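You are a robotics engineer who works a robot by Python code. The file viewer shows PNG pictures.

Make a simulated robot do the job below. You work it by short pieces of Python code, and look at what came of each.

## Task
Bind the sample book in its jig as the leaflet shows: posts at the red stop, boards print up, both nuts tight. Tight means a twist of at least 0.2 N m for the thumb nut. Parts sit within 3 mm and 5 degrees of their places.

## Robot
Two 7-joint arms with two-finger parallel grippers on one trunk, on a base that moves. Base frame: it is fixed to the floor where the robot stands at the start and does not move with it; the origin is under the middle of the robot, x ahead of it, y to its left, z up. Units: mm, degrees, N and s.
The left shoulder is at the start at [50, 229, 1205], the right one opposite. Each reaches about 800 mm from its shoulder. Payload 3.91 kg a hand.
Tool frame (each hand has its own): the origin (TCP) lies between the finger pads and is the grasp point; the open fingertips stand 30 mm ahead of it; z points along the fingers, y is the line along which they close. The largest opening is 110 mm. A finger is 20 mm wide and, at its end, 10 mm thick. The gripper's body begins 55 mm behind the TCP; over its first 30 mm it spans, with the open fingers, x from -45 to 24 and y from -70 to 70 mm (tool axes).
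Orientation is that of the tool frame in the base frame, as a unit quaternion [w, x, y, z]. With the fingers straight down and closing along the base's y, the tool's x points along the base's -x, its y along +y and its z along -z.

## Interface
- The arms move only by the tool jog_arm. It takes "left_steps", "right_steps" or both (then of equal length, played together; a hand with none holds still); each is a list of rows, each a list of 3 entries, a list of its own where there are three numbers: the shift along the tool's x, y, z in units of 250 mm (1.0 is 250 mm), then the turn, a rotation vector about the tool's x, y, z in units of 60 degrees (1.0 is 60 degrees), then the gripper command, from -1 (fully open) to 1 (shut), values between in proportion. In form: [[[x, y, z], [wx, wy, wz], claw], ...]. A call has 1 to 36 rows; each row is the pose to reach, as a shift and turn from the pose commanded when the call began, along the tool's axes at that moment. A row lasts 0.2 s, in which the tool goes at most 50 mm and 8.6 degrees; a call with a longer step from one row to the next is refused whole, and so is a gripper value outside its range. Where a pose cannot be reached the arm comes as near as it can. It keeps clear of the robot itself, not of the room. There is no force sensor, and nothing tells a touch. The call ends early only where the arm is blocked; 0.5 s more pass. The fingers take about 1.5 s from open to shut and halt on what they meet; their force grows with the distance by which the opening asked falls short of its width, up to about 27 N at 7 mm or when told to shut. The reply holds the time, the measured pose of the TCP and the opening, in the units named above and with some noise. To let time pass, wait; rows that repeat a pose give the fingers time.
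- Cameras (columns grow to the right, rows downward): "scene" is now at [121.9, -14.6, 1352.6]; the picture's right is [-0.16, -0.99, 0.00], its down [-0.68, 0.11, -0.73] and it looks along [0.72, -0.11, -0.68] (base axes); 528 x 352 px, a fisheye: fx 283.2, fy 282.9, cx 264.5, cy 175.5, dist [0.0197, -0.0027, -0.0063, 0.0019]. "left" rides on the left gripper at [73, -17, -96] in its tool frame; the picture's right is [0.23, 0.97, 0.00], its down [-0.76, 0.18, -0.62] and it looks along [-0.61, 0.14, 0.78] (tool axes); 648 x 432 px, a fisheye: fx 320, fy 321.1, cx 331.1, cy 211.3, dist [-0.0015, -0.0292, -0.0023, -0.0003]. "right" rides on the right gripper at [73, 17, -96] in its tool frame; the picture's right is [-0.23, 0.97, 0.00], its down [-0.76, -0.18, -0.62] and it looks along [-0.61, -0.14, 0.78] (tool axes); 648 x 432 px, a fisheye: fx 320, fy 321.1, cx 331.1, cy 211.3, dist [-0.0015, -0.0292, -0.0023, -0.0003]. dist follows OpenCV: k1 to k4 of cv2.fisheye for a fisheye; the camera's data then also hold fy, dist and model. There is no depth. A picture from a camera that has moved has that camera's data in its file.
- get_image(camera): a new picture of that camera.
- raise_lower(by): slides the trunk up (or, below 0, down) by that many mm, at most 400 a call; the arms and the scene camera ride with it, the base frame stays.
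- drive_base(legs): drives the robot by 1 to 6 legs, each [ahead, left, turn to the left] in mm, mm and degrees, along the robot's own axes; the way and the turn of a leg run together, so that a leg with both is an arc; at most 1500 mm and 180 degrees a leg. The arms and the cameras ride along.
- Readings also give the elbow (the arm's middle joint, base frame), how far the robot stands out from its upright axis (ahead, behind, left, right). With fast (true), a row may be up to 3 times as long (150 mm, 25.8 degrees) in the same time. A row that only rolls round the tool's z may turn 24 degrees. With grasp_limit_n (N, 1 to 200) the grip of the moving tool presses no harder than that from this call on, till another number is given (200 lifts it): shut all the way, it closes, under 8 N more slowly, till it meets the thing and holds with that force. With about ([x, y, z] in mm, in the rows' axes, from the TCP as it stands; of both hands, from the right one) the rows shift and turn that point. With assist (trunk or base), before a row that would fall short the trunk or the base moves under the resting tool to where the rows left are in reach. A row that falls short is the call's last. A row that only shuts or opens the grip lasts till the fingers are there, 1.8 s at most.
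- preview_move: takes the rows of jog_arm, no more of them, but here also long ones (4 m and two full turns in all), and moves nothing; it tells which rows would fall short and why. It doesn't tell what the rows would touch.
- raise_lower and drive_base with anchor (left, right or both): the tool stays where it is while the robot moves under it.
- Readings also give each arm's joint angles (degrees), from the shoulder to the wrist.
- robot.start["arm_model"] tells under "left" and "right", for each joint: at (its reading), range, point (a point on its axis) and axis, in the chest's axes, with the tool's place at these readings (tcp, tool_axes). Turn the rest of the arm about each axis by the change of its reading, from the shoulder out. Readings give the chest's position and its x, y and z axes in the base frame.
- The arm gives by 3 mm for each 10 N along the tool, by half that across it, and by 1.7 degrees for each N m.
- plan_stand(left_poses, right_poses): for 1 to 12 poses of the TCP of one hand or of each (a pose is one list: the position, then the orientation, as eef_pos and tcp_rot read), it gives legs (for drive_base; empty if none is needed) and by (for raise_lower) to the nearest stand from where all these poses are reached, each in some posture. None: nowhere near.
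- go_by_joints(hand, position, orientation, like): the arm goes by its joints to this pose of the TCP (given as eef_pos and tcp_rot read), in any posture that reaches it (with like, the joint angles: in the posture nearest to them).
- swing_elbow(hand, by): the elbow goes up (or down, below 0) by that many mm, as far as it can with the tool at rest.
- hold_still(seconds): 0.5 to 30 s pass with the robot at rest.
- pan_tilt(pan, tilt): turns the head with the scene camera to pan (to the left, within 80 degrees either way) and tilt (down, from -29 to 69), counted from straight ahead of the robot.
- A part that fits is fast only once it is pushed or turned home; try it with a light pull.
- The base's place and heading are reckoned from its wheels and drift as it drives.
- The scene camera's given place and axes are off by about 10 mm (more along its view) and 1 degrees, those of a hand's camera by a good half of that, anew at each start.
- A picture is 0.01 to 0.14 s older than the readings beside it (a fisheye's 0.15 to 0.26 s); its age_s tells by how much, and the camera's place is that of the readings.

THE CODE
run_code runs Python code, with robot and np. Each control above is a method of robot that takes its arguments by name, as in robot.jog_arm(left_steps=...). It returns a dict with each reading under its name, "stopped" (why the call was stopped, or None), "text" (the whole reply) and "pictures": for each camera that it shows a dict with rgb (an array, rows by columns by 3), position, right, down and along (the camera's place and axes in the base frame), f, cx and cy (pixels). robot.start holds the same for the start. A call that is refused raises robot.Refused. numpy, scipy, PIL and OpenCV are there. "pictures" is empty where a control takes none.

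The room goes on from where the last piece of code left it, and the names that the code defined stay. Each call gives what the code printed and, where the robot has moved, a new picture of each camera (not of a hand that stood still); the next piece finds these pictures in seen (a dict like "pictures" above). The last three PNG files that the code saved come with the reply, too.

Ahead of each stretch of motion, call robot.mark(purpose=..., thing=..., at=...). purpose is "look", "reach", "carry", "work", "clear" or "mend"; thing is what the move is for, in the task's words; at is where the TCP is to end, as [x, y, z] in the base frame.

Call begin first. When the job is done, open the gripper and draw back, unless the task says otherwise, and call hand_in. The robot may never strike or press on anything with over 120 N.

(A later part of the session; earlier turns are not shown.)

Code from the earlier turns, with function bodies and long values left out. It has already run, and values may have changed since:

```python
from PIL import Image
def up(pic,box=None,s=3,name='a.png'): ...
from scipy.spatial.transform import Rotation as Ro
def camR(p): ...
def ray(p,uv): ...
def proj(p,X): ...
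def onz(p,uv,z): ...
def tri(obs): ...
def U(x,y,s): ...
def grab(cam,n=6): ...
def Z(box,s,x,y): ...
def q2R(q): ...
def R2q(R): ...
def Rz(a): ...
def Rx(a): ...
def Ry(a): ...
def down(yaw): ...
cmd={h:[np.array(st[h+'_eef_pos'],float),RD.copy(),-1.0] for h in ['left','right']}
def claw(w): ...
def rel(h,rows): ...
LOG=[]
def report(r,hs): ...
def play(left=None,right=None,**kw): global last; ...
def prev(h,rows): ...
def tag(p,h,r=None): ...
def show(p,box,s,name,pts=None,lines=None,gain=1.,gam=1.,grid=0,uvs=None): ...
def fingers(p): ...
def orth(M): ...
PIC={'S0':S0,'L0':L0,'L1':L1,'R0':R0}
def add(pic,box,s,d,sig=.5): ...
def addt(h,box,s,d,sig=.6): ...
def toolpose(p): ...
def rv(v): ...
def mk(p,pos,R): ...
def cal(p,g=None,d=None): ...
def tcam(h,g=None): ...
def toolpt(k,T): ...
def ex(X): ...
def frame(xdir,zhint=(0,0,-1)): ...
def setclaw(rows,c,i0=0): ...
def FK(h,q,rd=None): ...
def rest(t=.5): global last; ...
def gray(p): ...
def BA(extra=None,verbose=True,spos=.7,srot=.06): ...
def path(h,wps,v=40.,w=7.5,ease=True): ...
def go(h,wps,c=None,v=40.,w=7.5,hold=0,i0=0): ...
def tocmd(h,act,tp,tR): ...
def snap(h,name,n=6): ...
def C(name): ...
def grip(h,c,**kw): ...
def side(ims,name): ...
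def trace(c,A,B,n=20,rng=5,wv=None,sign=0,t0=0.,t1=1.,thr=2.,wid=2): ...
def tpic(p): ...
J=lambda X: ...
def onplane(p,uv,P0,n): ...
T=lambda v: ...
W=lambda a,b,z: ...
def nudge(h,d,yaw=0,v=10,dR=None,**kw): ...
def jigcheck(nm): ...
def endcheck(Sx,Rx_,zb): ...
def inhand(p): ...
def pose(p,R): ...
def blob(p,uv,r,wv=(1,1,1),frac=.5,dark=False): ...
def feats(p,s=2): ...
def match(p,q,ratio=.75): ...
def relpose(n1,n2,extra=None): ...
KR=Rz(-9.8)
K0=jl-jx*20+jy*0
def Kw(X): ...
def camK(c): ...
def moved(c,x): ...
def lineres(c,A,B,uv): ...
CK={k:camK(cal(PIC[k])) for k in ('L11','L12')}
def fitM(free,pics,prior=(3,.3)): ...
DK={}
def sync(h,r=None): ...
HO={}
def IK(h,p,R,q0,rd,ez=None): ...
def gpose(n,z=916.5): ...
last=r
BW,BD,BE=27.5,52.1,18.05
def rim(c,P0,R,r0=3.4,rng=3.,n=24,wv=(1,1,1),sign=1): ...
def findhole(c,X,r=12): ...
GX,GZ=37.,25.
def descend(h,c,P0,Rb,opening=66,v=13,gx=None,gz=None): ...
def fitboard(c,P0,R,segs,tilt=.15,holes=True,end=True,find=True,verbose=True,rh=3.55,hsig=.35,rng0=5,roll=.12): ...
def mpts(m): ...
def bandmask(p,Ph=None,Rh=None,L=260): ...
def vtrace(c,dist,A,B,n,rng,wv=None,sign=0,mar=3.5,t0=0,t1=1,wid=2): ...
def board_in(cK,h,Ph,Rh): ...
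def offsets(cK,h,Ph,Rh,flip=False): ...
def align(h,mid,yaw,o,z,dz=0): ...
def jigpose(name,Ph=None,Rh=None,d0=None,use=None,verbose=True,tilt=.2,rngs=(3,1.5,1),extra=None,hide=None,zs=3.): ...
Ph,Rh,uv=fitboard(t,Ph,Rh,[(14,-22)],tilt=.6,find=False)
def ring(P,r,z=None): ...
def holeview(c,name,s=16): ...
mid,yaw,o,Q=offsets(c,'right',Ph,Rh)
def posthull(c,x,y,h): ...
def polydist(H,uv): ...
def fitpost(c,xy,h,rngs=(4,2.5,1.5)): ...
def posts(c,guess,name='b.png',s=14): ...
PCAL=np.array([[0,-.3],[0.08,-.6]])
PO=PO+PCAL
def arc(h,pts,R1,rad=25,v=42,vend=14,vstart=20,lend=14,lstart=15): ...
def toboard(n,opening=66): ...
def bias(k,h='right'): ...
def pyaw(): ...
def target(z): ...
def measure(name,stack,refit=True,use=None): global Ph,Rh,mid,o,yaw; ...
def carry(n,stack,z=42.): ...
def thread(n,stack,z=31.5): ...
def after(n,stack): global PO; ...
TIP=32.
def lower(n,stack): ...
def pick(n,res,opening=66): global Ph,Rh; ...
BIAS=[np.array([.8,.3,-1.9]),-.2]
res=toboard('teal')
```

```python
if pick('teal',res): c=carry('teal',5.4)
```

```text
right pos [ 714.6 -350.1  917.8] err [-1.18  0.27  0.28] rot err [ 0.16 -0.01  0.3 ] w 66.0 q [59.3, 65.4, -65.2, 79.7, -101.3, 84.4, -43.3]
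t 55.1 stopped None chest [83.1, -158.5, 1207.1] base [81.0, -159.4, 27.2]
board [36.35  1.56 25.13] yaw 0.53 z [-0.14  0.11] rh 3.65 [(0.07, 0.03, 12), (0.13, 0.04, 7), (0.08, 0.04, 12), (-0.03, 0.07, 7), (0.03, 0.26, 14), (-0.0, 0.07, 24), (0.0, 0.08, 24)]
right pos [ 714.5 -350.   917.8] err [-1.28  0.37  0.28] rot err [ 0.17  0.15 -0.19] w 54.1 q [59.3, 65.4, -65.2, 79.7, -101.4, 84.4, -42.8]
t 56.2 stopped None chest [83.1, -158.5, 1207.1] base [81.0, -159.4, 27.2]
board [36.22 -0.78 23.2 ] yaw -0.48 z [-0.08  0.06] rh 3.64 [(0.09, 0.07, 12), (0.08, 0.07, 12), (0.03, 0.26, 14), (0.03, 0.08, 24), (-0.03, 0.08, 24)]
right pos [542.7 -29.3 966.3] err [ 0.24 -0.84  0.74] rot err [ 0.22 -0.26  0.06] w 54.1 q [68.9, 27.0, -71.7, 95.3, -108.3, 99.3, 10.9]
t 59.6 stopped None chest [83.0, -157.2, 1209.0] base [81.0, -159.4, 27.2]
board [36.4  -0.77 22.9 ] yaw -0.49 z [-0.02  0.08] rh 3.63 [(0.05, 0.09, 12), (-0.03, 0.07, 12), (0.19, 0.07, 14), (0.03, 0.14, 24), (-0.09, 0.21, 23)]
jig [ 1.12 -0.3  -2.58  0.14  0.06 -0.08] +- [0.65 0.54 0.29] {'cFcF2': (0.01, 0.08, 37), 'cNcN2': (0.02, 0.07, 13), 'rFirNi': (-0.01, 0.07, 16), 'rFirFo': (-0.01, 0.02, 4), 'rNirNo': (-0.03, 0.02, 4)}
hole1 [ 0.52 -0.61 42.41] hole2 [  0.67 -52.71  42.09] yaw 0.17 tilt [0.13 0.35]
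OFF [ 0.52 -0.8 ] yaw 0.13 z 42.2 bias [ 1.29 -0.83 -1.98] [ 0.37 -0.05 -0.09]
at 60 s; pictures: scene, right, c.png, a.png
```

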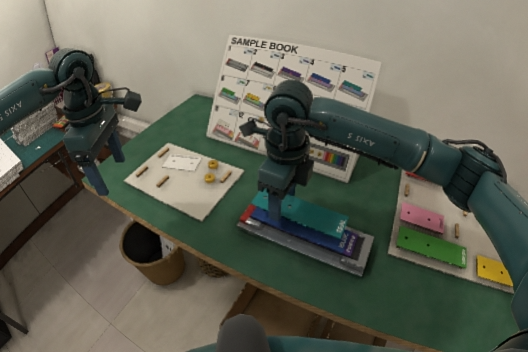

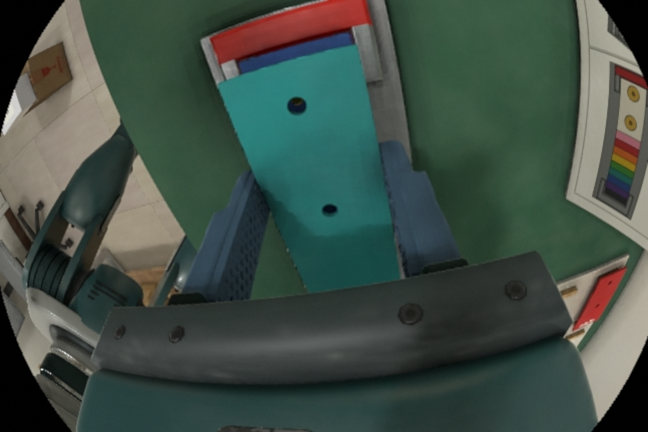

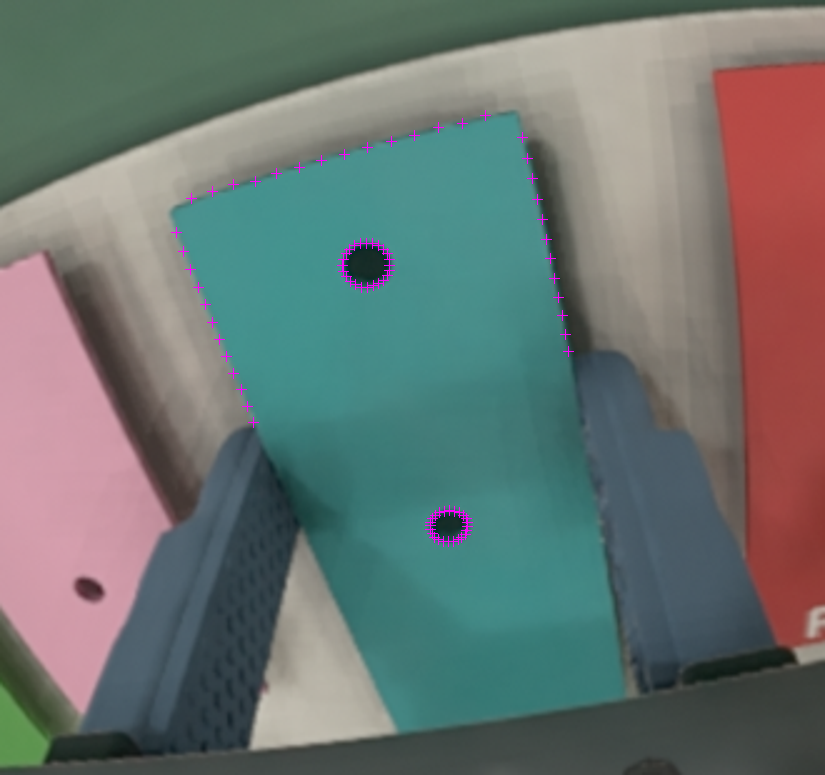

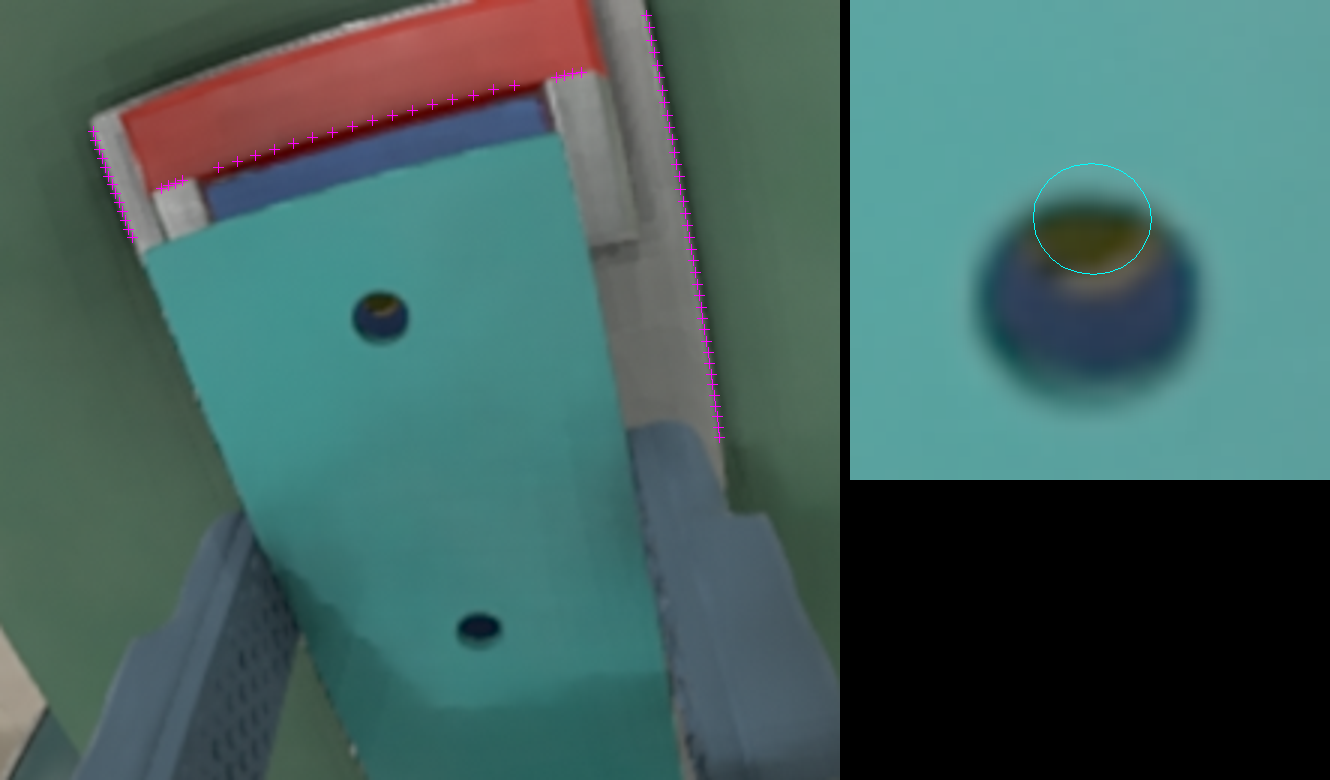

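```python
if thread('teal',5.4): lower('teal',5.4)
```

```text
right pos [541.7 -27.  955.9] err [-0.39  0.58  1.09] rot err [ 0.23 -0.1   0.18] w 54.1 q [68.1, 26.8, -72.3, 94.7, -109.1, 98.3, 10.7]
t 60.7 stopped None chest [83.0, -157.3, 1209.0] base [81.0, -159.4, 27.2]
jig [ 1.43 -0.6  -2.56  0.06  0.08 -0.17] +- [0.62 0.46 0.29] {'cFcF2': (-0.0, 0.11, 39), 'cNcN2': (-0.02, 0.17, 43), 'rFirNi': (0.01, 0.06, 16), 'rFirFo': (0.04, 0.01, 4), 'rNirNo': (0.02, 0.02, 4)}
hole1 [-0.68  1.07 32.1 ] hole2 [ -0.55 -51.03  31.82] yaw 0.14 tilt [0.09 0.31]
OFF [-0.7   0.88] yaw 0.10 z 32.0 bias [ 0.6   0.07 -1.51] [ 0.32 -0.01  0.01]
right pos [541.4 -27.2 951.8] err [-1.02  0.98 13.56] rot err [ 0.62 -0.38  0.34] w 53.7 q [67.6, 26.8, -72.5, 94.2, -109.7, 97.3, 10.0]
t 61.6 stopped None chest [82.3, -160.1, 1208.7] base [80.9, -159.4, 27.2]
jig [  3.73  -1.6  -10.09   0.27   0.04  -0.03] +- [0.58 0.47 0.28] {'cFcF2': (0.02, 0.1, 36), 'cNcN2': (-0.06, 0.36, 30), 'rFirFo': (-0.15, 0.04, 4), 'rNirNo': (-0.46, 0.66, 3)}
hole1 [ 1.62  0.37 20.6 ] hole2 [  1.81 -51.72  19.74] yaw 0.21 tilt [0.28 0.95]
OFF [1.63 0.18] yaw 0.17 z 20.2 bias [ 2.46 -0.35  3.15] [ 0.96 -0.2   0.08]
NOT DOWN
at 62 s; pictures: scene, right, a.png
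```

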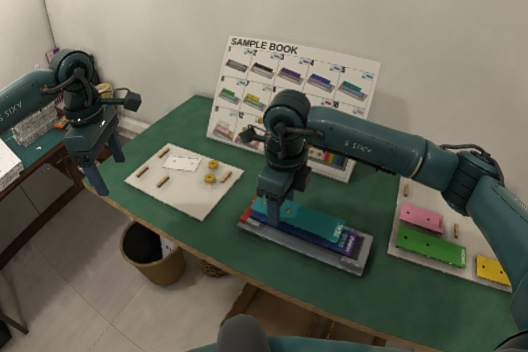

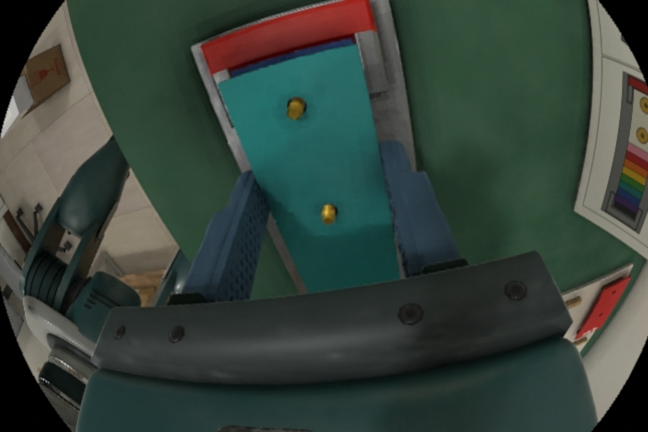

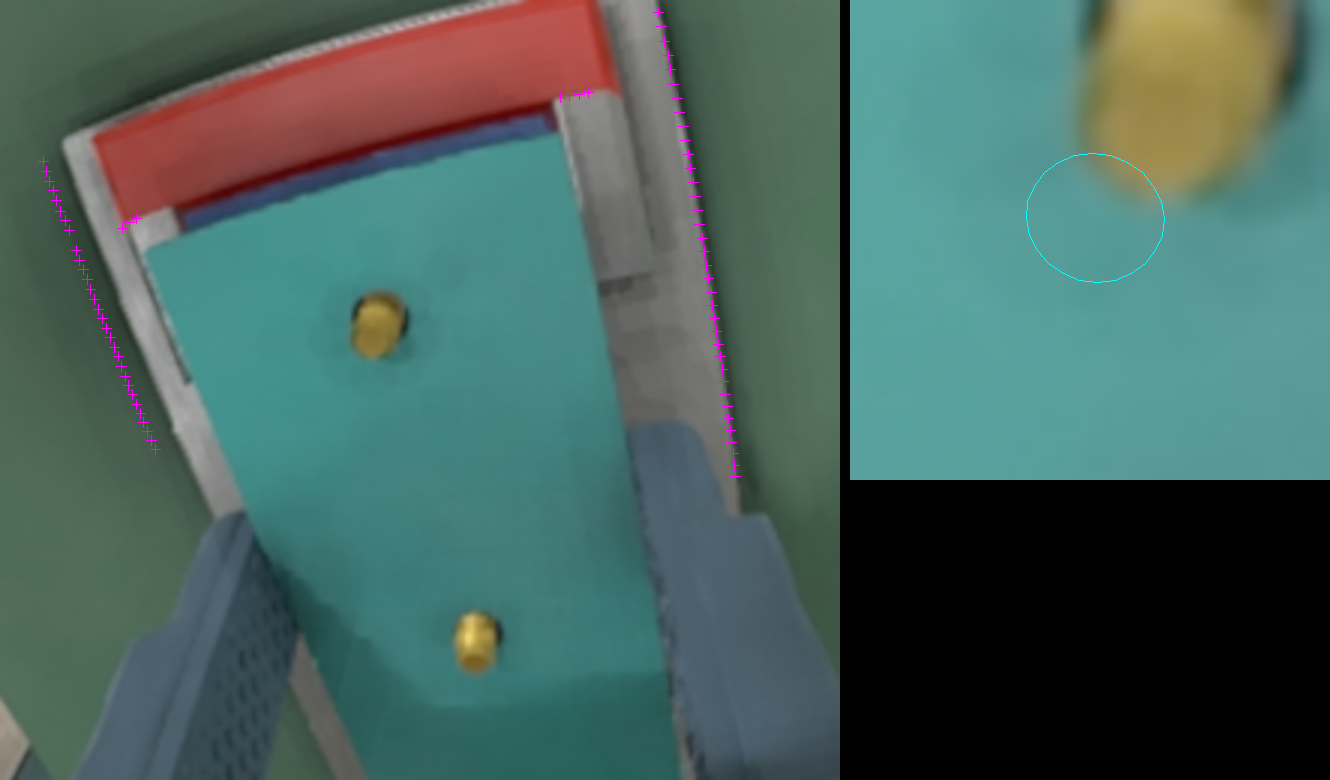

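```python
D0=np.array([1.3,-.2,-2.4,.1,.07,-.15])
def measure(name,stack,refit=True,use=None,d0=None):
    global Ph,Rh,mid,yaw,o
    p=snap('right',name,6); t=tpic(p)
    if refit: Ph,Rh,uv=fitboard(t,Ph,Rh,[(14,-22)],tilt=.6,find=False,rng0=2)
    c=jigpose(name,Ph,Rh,D0 if d0 is None else d0,use=use or ['cFcF2','cNcN2','rFirFo','rNirNo','rFirNi'],rngs=(2.1,1.3,1),hide=stack)
    mid,yaw,o,Q=offsets(c,'right',Ph,Rh); print('OFF',mid[:2]-PO.mean(0),'yaw %.2f'%(yaw-pyaw()),'z %.1f'%mid[2],'bias',*bias(name))
    ims=[]
    for xy in PO:
        X=np.array([*xy,35.1]); u=proj(c,X); ims.append(show(c,(u[0]-20,u[1]-20,u[0]+20,u[1]+20),9.5,None,gam=.55,lines=[ring(X,2.0)]))
    col=Image.new('RGB',(ims[0].width,ims[0].height*2)); col.paste(ims[0],(0,0)); col.paste(ims[1],(0,ims[0].height))
    side([show(c,(170,0,450,260),3,None,gam=.7,uvs=c['uvs']),col],'a.png')
    return c
c=jigpose('l_teal',Ph,Rh,D0,use=['cFcF2','cNcN2','rFirFo','rNirNo','rFirNi'],rngs=(2.1,1.3,1)); offsets(c,'right',Ph,Rh); posts(c,PO-PCAL,'c.png',9)
robot.mark(purpose='mend',thing='teal board',at=[542,-28,953])
r=nudge('right',[0,0,15],v=12)
c=measure('m_teal',5.4,refit=False); posts(c,PO-PCAL,'b.png',9)
```

```text
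jig [ 2.68 -0.34 -2.74  0.01  0.07 -0.13] +- [0.6  0.47 0.28] {'cFcF2': (0.03, 0.13, 37), 'cNcN2': (0.01, 0.24, 41), 'rFirNi': (0.1, 0.06, 16), 'rFirFo': (0.15, 0.05, 4), 'rNirNo': (-0.11, 0.04, 4)}
hole1 [ 0.44  1.14 28.12] hole2 [  0.54 -50.95  27.49] yaw 0.11 tilt [0.25 0.69]
post [0.07 0.87] grow -0.08 res 0.20 n 30
post [  0.2  -50.44] grow -0.09 res 0.14 n 36
right pos [542.5 -28.4 952.1] err [ 0.08 -0.22 -1.14] rot err [0.1  0.24 0.09] w 54.0 q [68.0, 26.8, -72.5, 94.2, -109.0, 98.2, 10.3]
t 62.5 stopped None chest [83.8, -159.0, 1207.9] base [81.0, -159.4, 27.2]
jig [ 1.74  0.92 -2.28  0.22  0.06 -0.1 ] +- [0.6  0.45 0.28] {'cFcF2': (-0.01, 0.11, 37), 'cNcN2': (-0.04, 0.2, 41), 'rFirNi': (0.1, 0.05, 16), 'rFirFo': (0.06, 0.01, 4), 'rNirNo': (-0.14, 0.05, 4)}
hole1 [ 0.63  1.5  28.22] hole2 [  0.8  -50.6   28.16] yaw 0.18 tilt [-0.17  0.07]
OFF [0.63 1.3 ] yaw 0.14 z 28.2 bias [ 1.63  1.12 -3.68] [0.09 0.24 0.05]
post [0.38 1.29] grow -0.08 res 0.15 n 29
post [  0.31 -50.57] grow -0.15 res 0.16 n 36
at 63 s; pictures: scene, c.png, a.png, b.png
```

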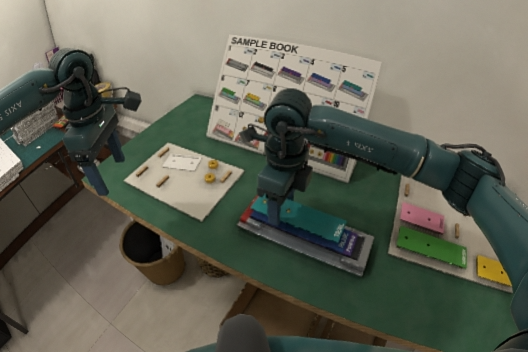

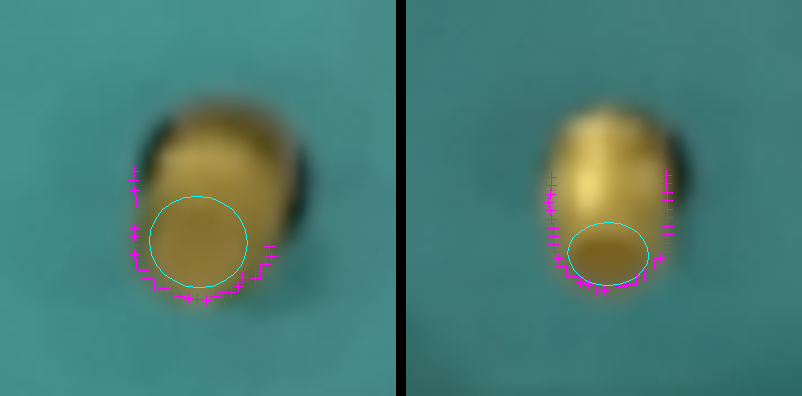

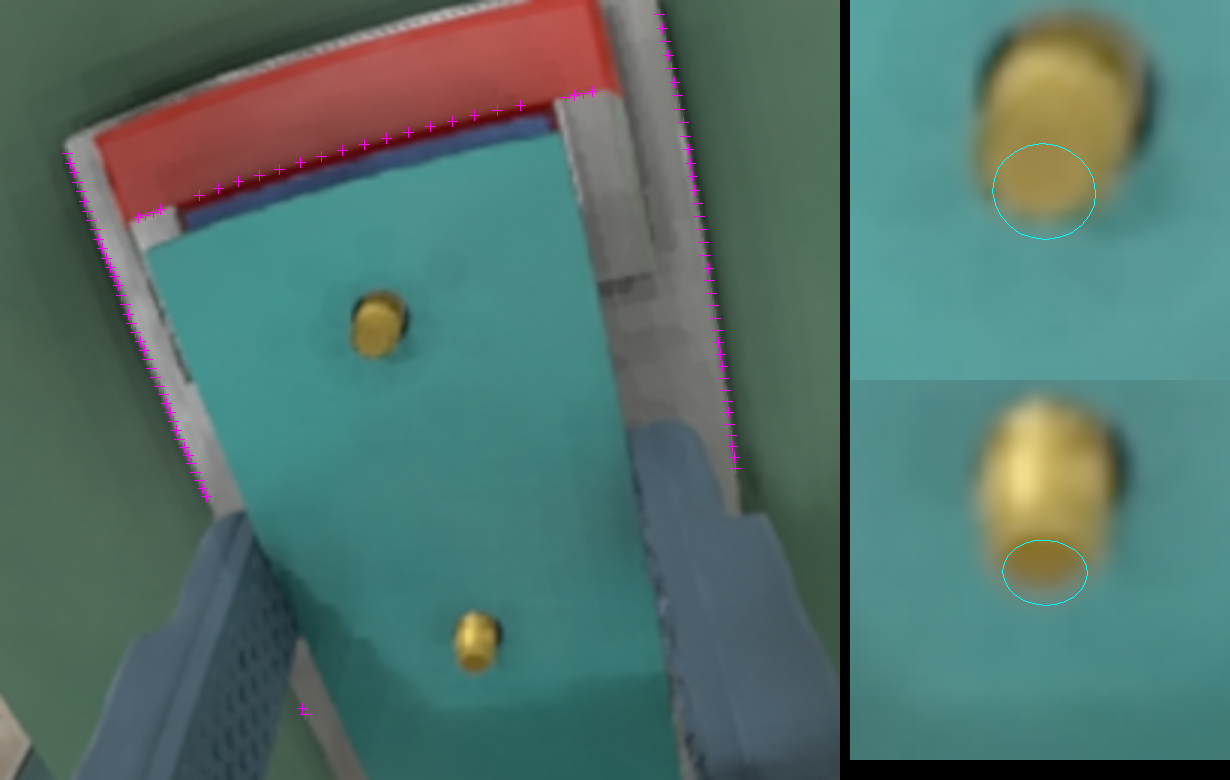

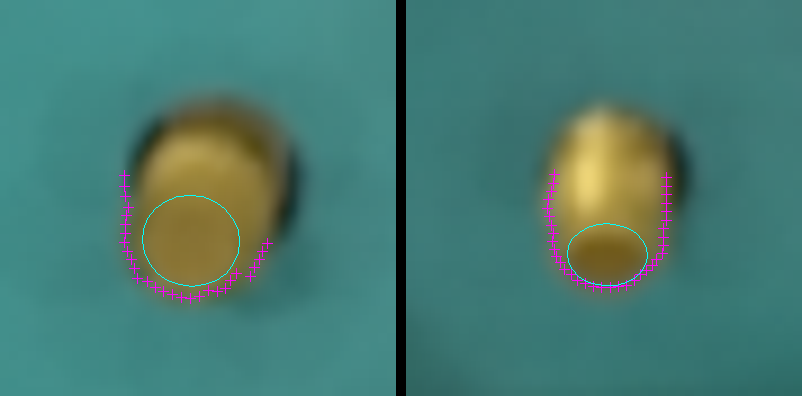

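```python
PCAL=np.array([[0,-.55],[0.08,-.85]])
r=nudge('right',KR@[-.3,-.9,0]+[0,0,2.2])
def remeasure(name,stack):
    global PO
    c=measure(name,stack,refit=False); PO=posts(c,PO-PCAL,'b.png',9)+PCAL; print('posts',PO.ravel(),'REL',mid[:2]-PO.mean(0),'yaw %.2f'%(yaw-pyaw())); return c
PO=np.array([[.38,1.29],[.31,-50.57]])+PCAL
c=remeasure('m2_teal',5.4)
```

```text
right pos [543.6 -28.8 955.6] err [1.63 0.21 0.16] rot err [0.09 0.07 0.09] w 54.0 q [68.2, 27.0, -72.3, 94.6, -108.8, 98.4, 10.4]
t 63.2 stopped None chest [83.8, -159.0, 1208.2] base [81.0, -159.4, 27.2]
jig [ 0.56  0.29 -3.13  0.09  0.07 -0.17] +- [0.61 0.47 0.29] {'cFcF2': (0.01, 0.12, 37), 'cNcN2': (0.01, 0.17, 41), 'rFirNi': (0.01, 0.06, 16), 'rFirFo': (0.06, 0.02, 4), 'rNirNo': (-0.03, 0.06, 4)}
hole1 [ 0.55  0.43 31.  ] hole2 [  0.68 -51.67  31.  ] yaw 0.14 tilt [-0.11 -0.  ]
OFF [ 0.23 -0.28] yaw 0.13 z 31.0 bias [ 1.8   0.98 -3.05] [0.02 0.19 0.01]
post [0.2  0.67] grow 0.08 res 0.08 n 6
post [  0.83 -50.5 ] grow 0.78 res 0.38 n 33
posts [  0.2    0.12   0.91 -51.35] REL [ 0.06 -0.01] yaw -0.64
at 63 s; pictures: scene, a.png, b.png
```

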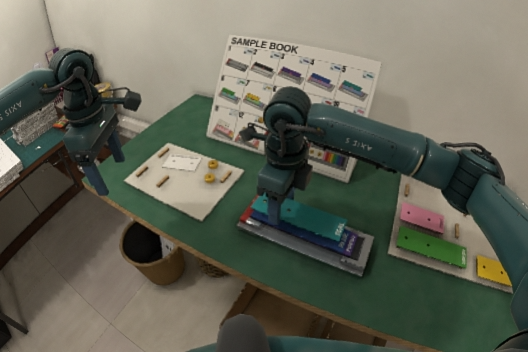

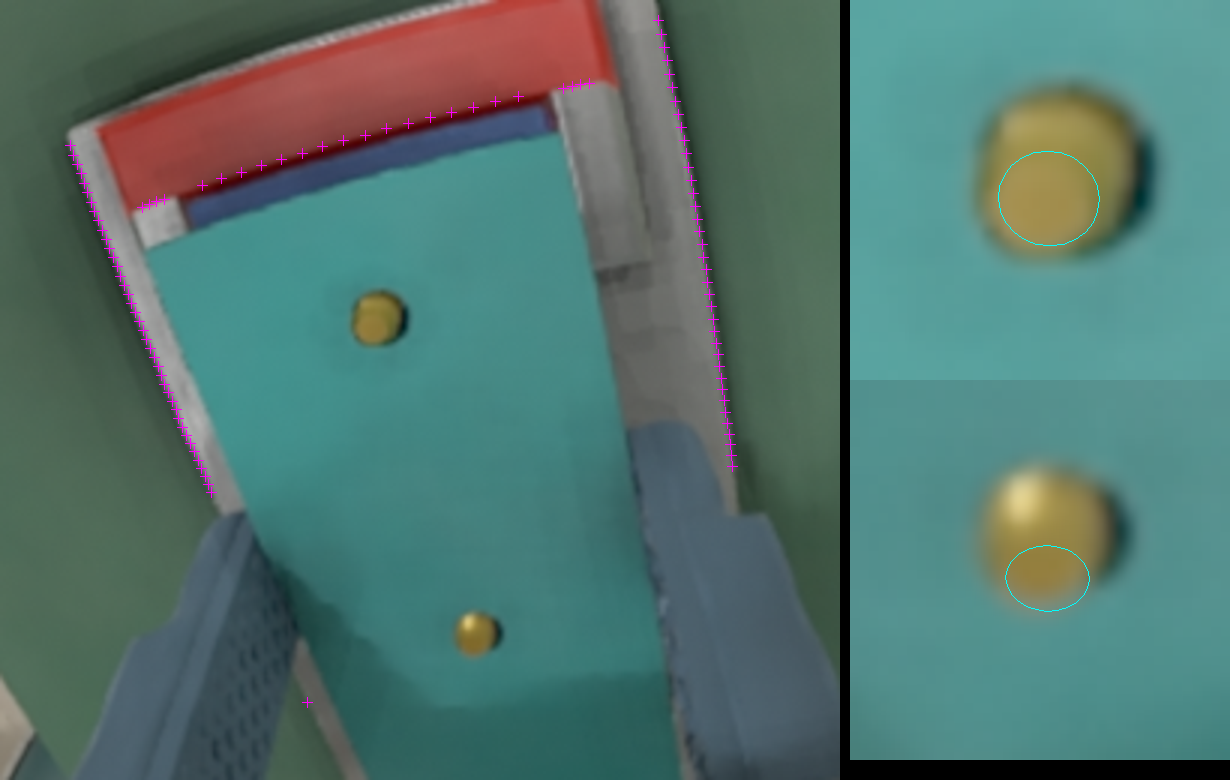

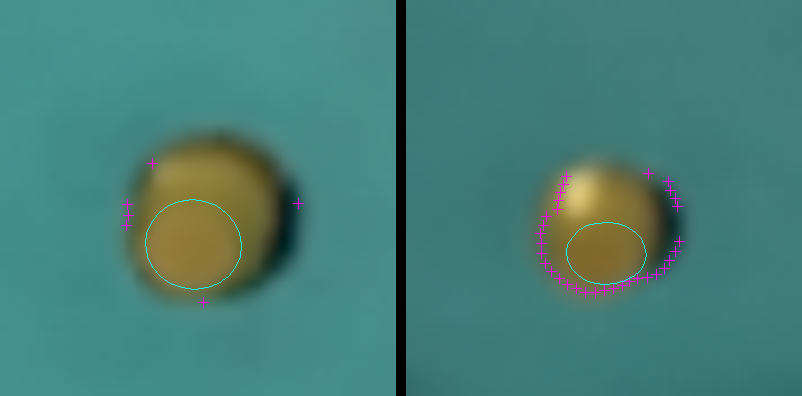

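```python
PO=np.array([[.38,1.29],[.31,-50.57]])+PCAL
robot.mark(purpose='carry',thing='teal board',at=[542,-28,938])
r=nudge('right',KR@[0,.25,0]+[0,0,-9],v=5)
c=remeasure('m3_teal',5.4)
```

```text
right pos [542.2 -26.8 952.3] err [0.19 1.96 5.86] rot err [ 0.47 -0.2   0.09] w 54.0 q [67.7, 27.0, -72.5, 94.5, -109.5, 97.6, 10.3]
t 64.3 stopped None chest [82.5, -159.1, 1208.5] base [81.0, -159.4, 27.2]
jig [ 1.86 -1.43 -2.94  0.06  0.08 -0.1 ] +- [0.6  0.46 0.28] {'cFcF2': (0.01, 0.12, 37), 'cNcN2': (0.01, 0.17, 41), 'rFirNi': (0.04, 0.06, 16), 'rFirFo': (0.1, 0.03, 4), 'rNirNo': (-0.03, 0.02, 4)}
hole1 [ 0.35  0.61 28.31] hole2 [  0.47 -51.49  27.76] yaw 0.13 tilt [0.21 0.59]
OFF [ 0.03 -0.1 ] yaw 0.12 z 28.0 bias [1.46 0.67 2.88] [ 0.61 -0.14  0.  ]
post [-0.07  0.85] grow -0.16 res 0.14 n 33
post [  0.06 -50.63] grow -0.24 res 0.13 n 36
posts [ -0.07   0.3    0.14 -51.48] REL [0.37 0.15] yaw -0.10
at 64 s; pictures: scene, right, a.png, b.png
```

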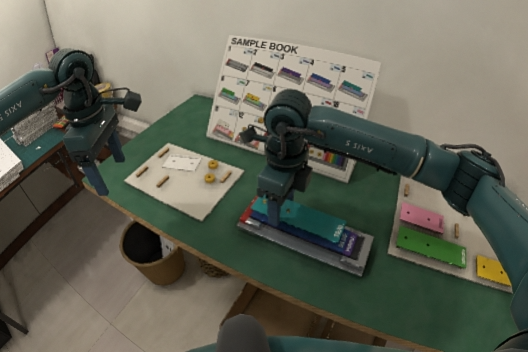

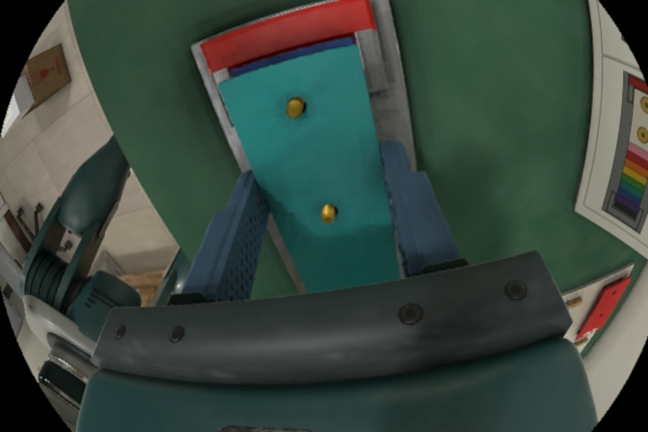

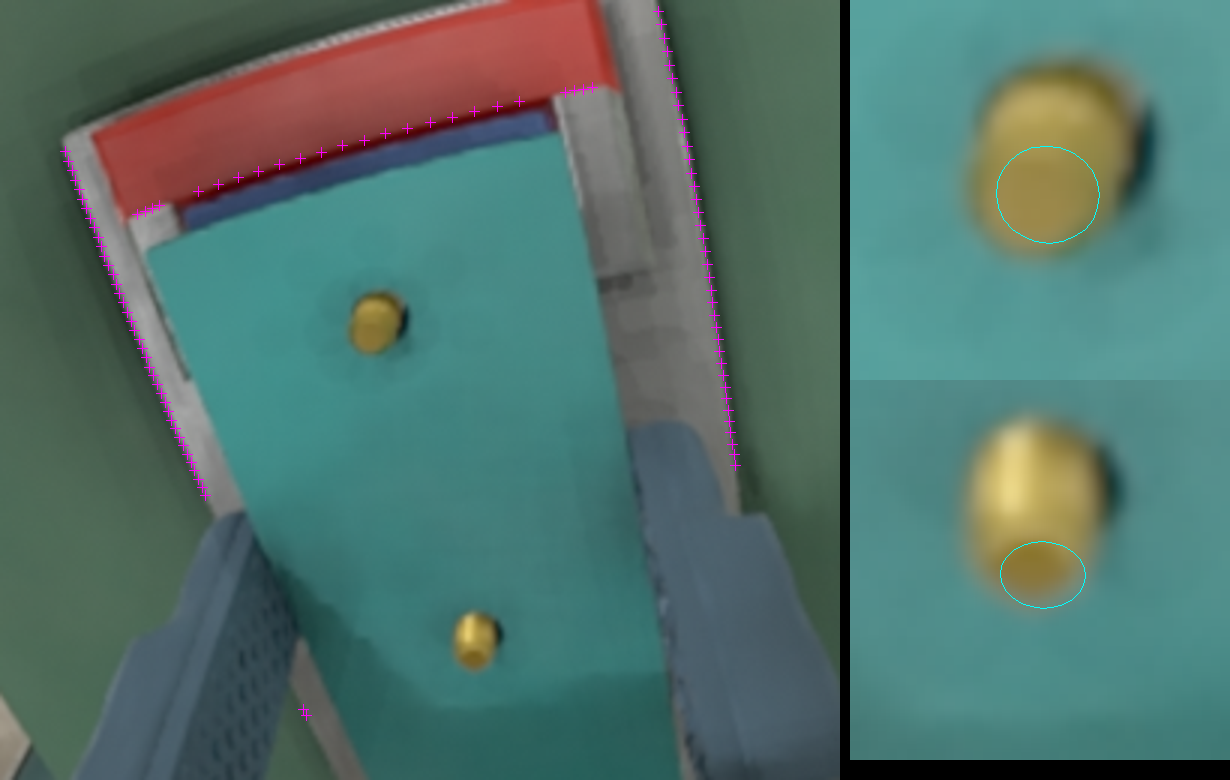

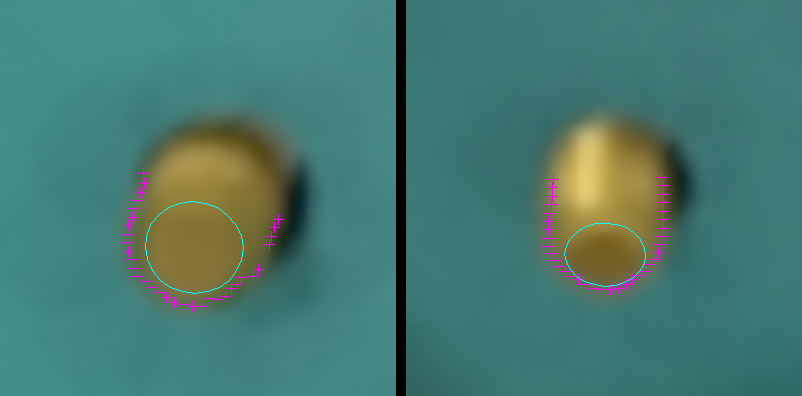

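```python
S11=snap('scene','S11',12); show(S11,(225,170,385,290),9,'a.png',gam=.7)
p=PIC['m3_teal']; side([show(p,(276,88,316,128),16,None,gam=.7),show(p,(309,192,349,232),16,None,gam=.7)],'b.png')
p=PIC['R17']; side([show(p,(276,81,316,121),16,None,gam=.7),show(p,(309,184,349,224),16,None,gam=.7)],'c.png')
print(last['text'])
```

```text
time: 64.3
left_eef_pos: [438.2, 275.7, 1049.0]
left_tcp_rot: [0.0, 0.814, -0.581, 0.002]
left_width: 80.1
left_joint angles: [94.2, 42.7, -90.5, 88.3, -87.0, 92.1, -52.6]
left_elbow: [146.9, 351.7, 1225.9]
right_eef_pos: [542.2, -26.8, 952.3]
right_tcp_rot: [-0.002, 0.766, 0.642, 0.004]
right_width: 54.0
right_joint angles: [67.7, 27.0, -72.5, 94.5, -109.5, 97.6, 10.3]
right_elbow: [524.9, -326.3, 1108.8]
right joints allow a turn about the tool's z of: [170.0, -180.0]
trunk travel left (down, up): [-429.0, 74.0]
robot x, y, heading: [81.0, -159.4, 27.2]
stands out: [573.0, 295.0, 487.0, 420.0]
chest position: [82.5, -159.1, 1208.5]
chest axes: [[0.8893, 0.4574, 0.0009], [-0.4574, 0.8893, 0.0001], [-0.0008, -0.0005, 1.0]]
head pan, tilt: [-8.9, 43.2]
at 64 s; pictures: a.png, b.png, c.png
```

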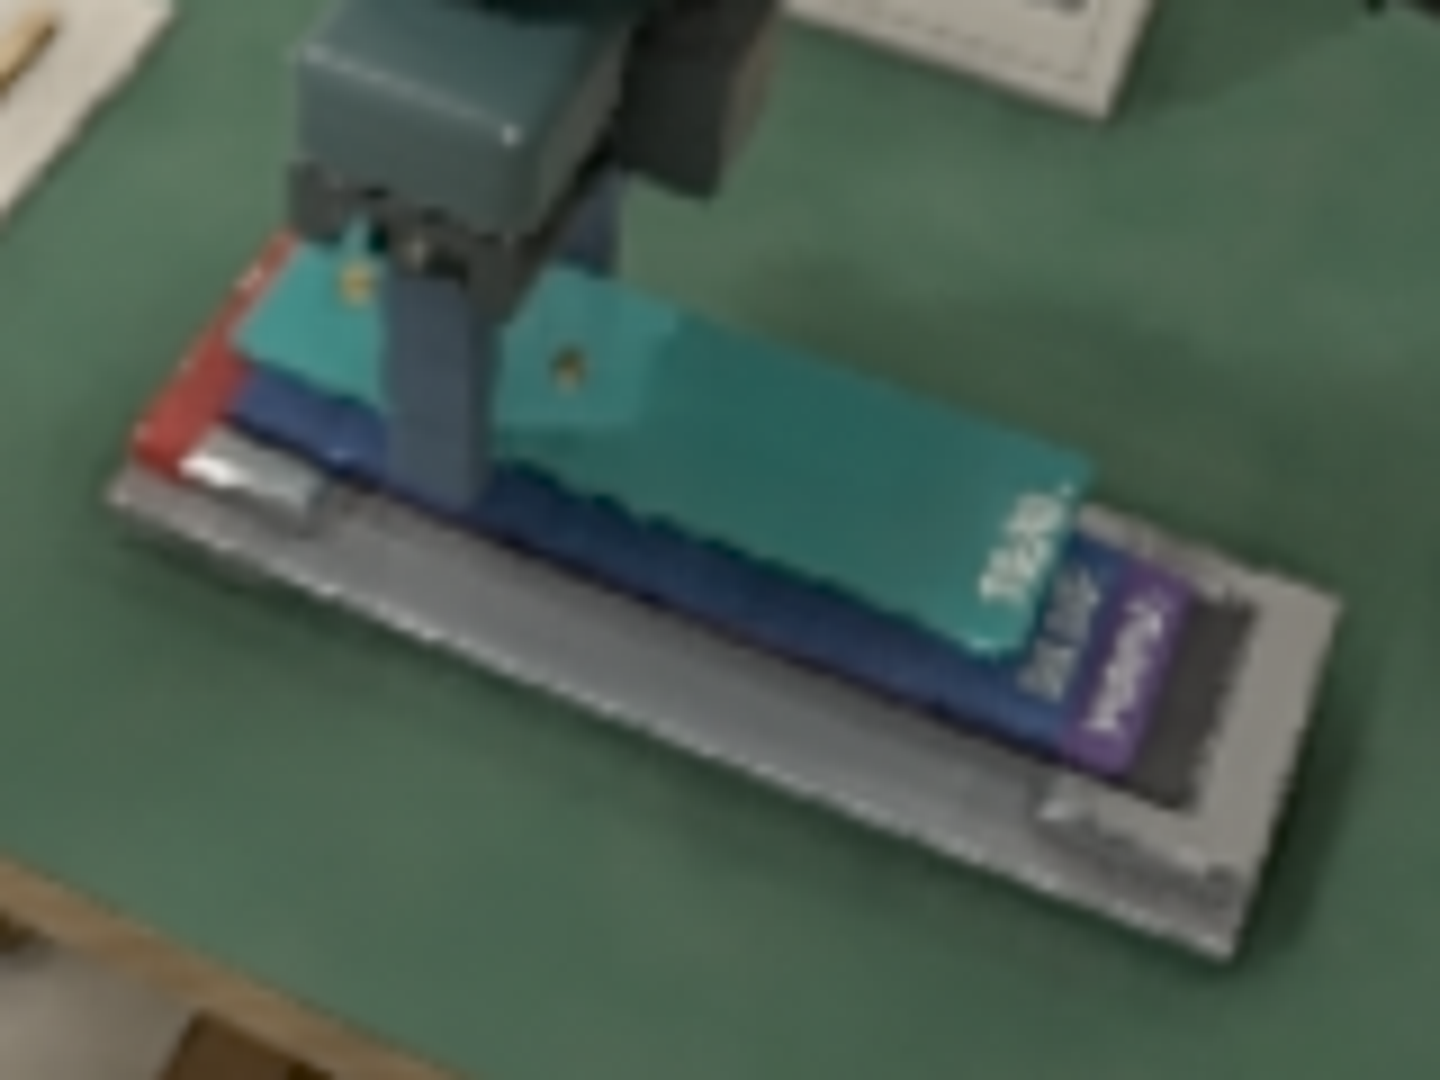

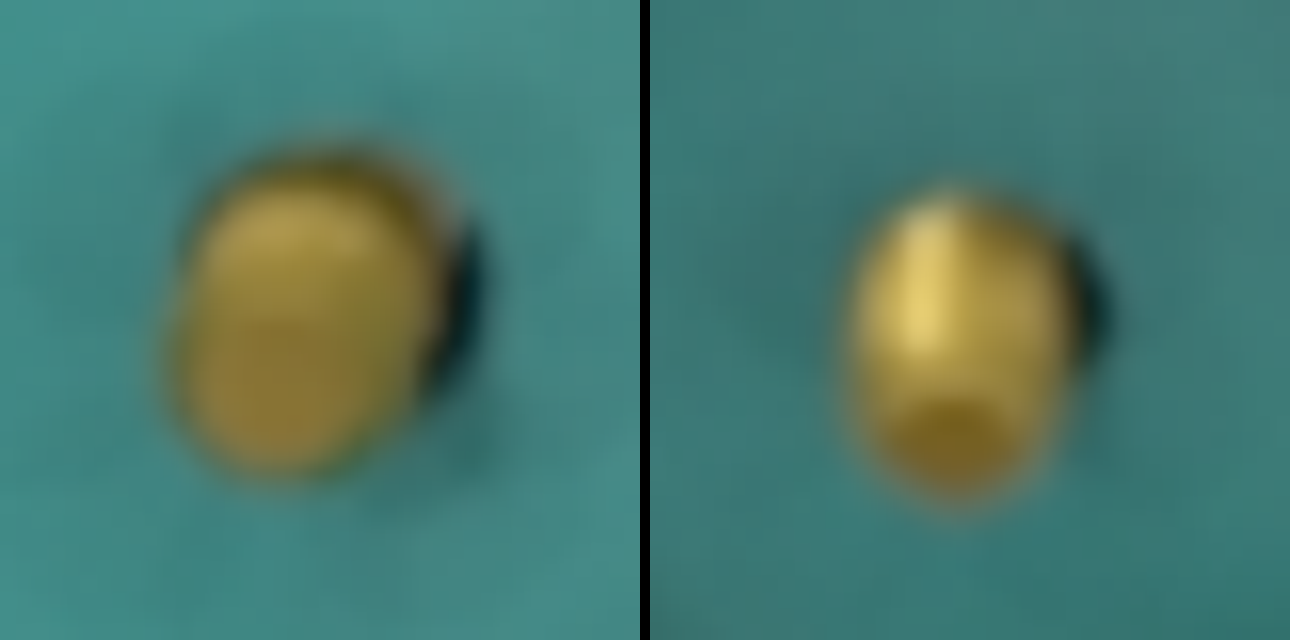

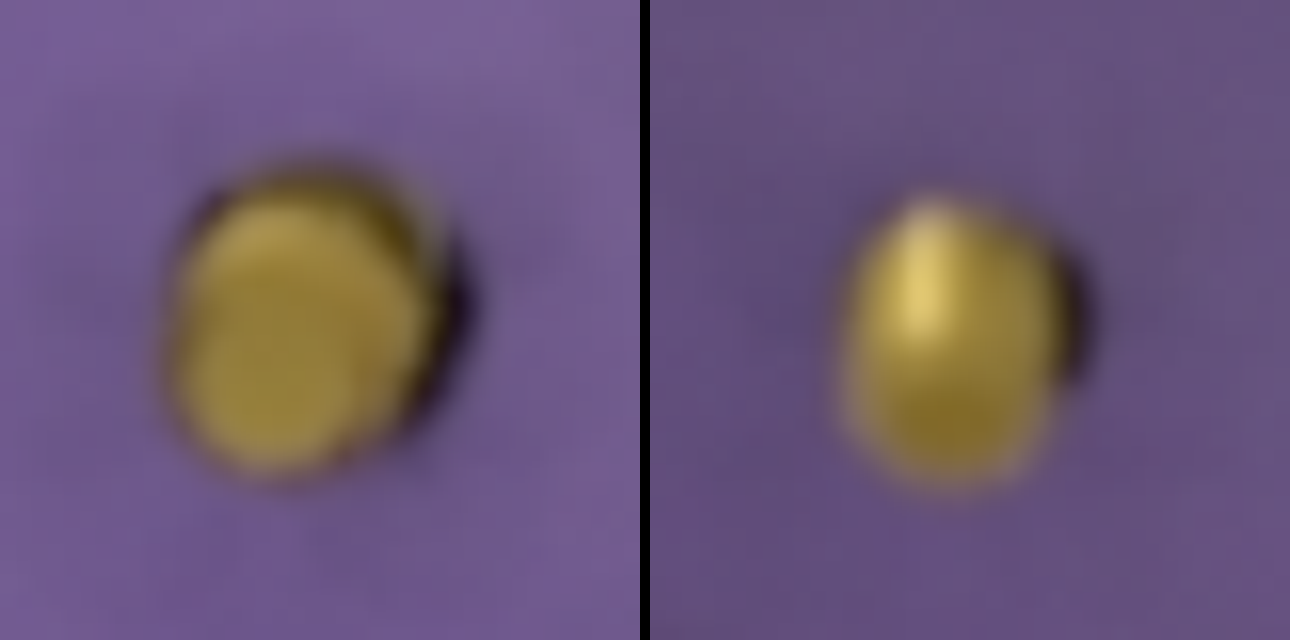

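```python
robot.mark(purpose='mend',thing='teal board',at=[542,-28,968])
p=cmd['right'][0]; R=cmd['right'][1]; d=KR@[-.8,-.2,0]
r=play(right=go('right',[(p+d+[0,0,7],R,7),(p+d+[0,0,26],R,8)]))
c=measure('m4_teal',5.4)
S11=snap('scene','S12',8); show(S11,(225,170,385,290),6,'b.png',gam=.7)
```

```text
right pos [541.7 -28.1 972.2] err [ 0.51  0.73 -0.24] rot err [0.01 0.16 0.18] w 54.0 q [69.6, 26.8, -71.5, 95.2, -107.4, 100.1, 11.1]
t 65.6 stopped None chest [83.2, -158.6, 1208.8] base [81.0, -159.4, 27.2]
board [36.42 -0.73 23.05] yaw -0.49 z [-0.67  0.12] rh 3.67 [(0.05, 0.04, 12), (0.03, 0.26, 10), (0.16, 0.08, 14), (0.02, 0.07, 24), (-0.02, 0.07, 21)]
jig [ 0.38 -1.38 -4.59  0.14  0.06 -0.  ] +- [0.66 0.55 0.3 ] {'cFcF2': (0.0, 0.09, 40), 'cNcN2': (-0.01, 0.09, 13), 'rFirNi': (0.06, 0.06, 16), 'rFirFo': (0.05, 0.02, 4), 'rNirNo': (-0.04, 0.04, 4)}
hole1 [-1.34 -0.78 45.98] hole2 [ -1.18 -52.88  46.47] yaw 0.18 tilt [ 0.02 -0.53]
OFF [-1.3  -1.25] yaw -0.05 z 46.2 bias [ 0.66 -0.34 -4.99] [0.13 0.09 0.05]
at 66 s; pictures: scene, right, a.png, b.png
```

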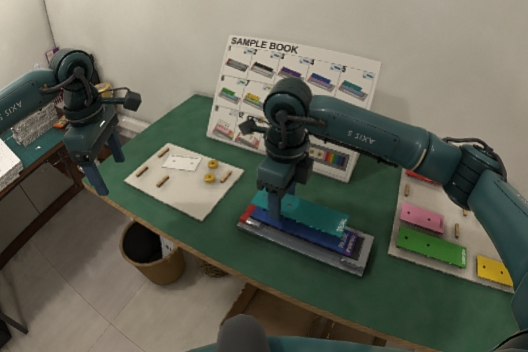

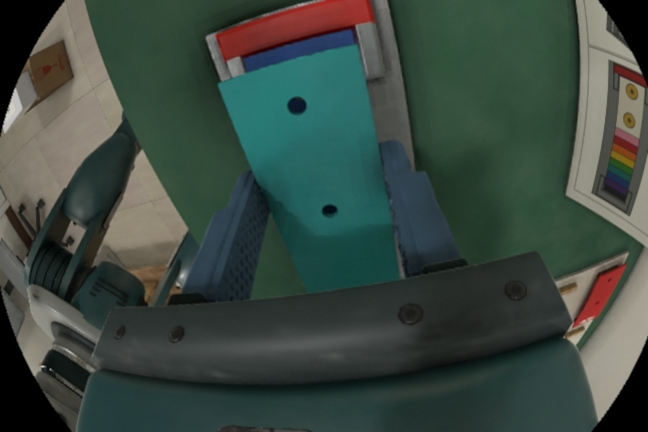

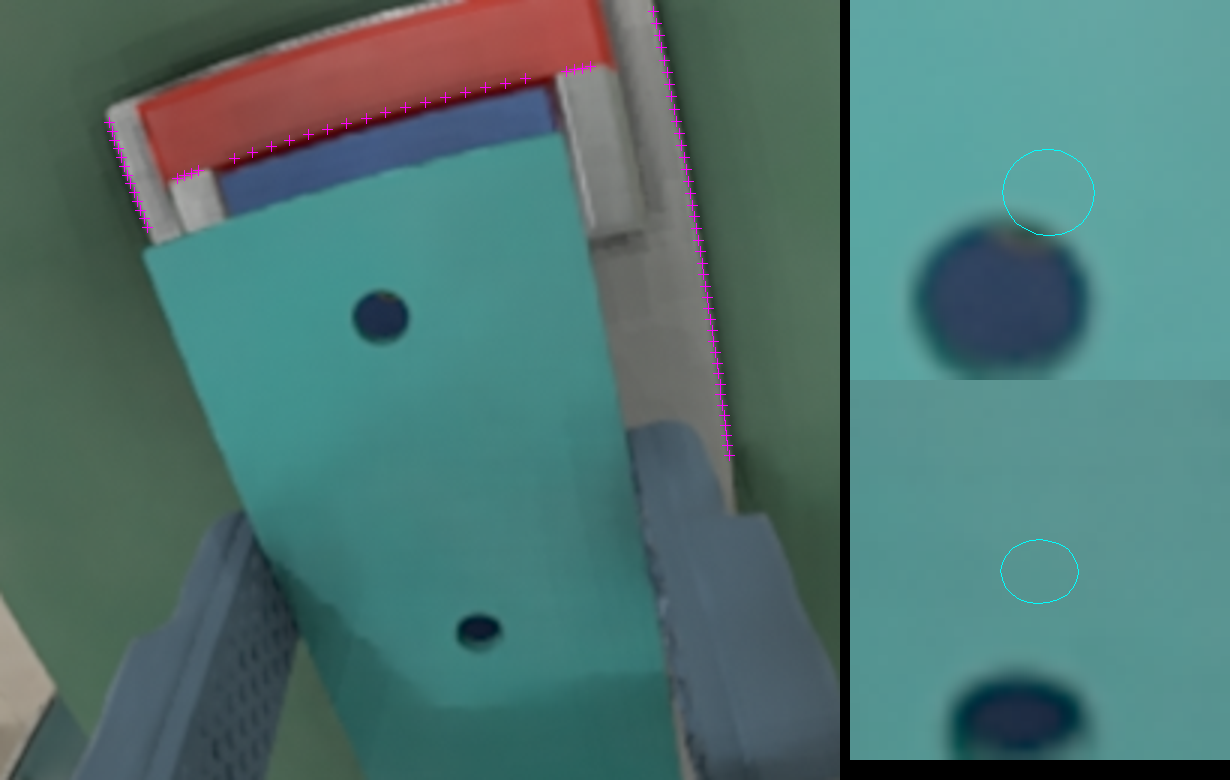

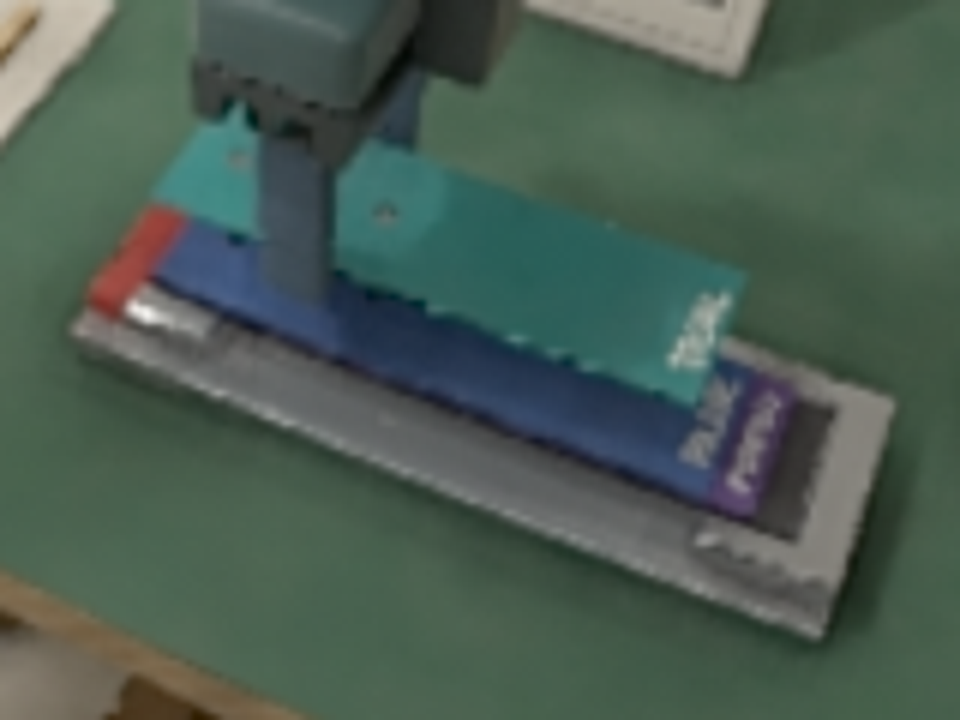

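```python
robot.mark(purpose='carry',thing='teal board',at=[542,-28,938])
r=nudge('right',KR@[.7,.6,0]+[0,0,-9.8],v=5)
c=measure('m5_teal',5.4); print(PO)
```

```text
right pos [541.5 -28.5 963.4] err [-0.48 -0.15  0.76] rot err [0.01 0.16 0.18] w 54.0 q [68.9, 26.7, -72.1, 94.8, -108.2, 99.1, 10.9]
t 66.8 stopped None chest [83.2, -158.6, 1208.8] base [81.0, -159.4, 27.2]
board [36.59 -0.62 22.38] yaw -0.36 z [-0.06  0.09] rh 3.64 [(-0.03, 0.15, 12), (-0.05, 0.22, 12), (0.14, 0.08, 14), (0.02, 0.05, 24), (-0.08, 0.22, 23)]
jig [ 1.33  0.85 -2.89  0.14  0.07  0.  ] +- [0.64 0.53 0.28] {'cFcF2': (0.0, 0.09, 39), 'cNcN2': (0.01, 0.06, 12), 'rFirNi': (0.01, 0.06, 16), 'rFirFo': (0.03, 0.01, 4), 'rNirNo': (-0.03, 0.06, 4)}
hole1 [-0.4   1.21 39.59] hole2 [ -0.35 -50.89  39.48] yaw 0.06 tilt [0.03 0.12]
OFF [-0.41  0.74] yaw -0.17 z 39.5 bias [ 0.77  0.86 -2.29] [0.17 0.07 0.05]
[[ -0.07   0.3 ]
 [  0.14 -51.48]]
at 67 s; pictures: scene, right, a.png
```

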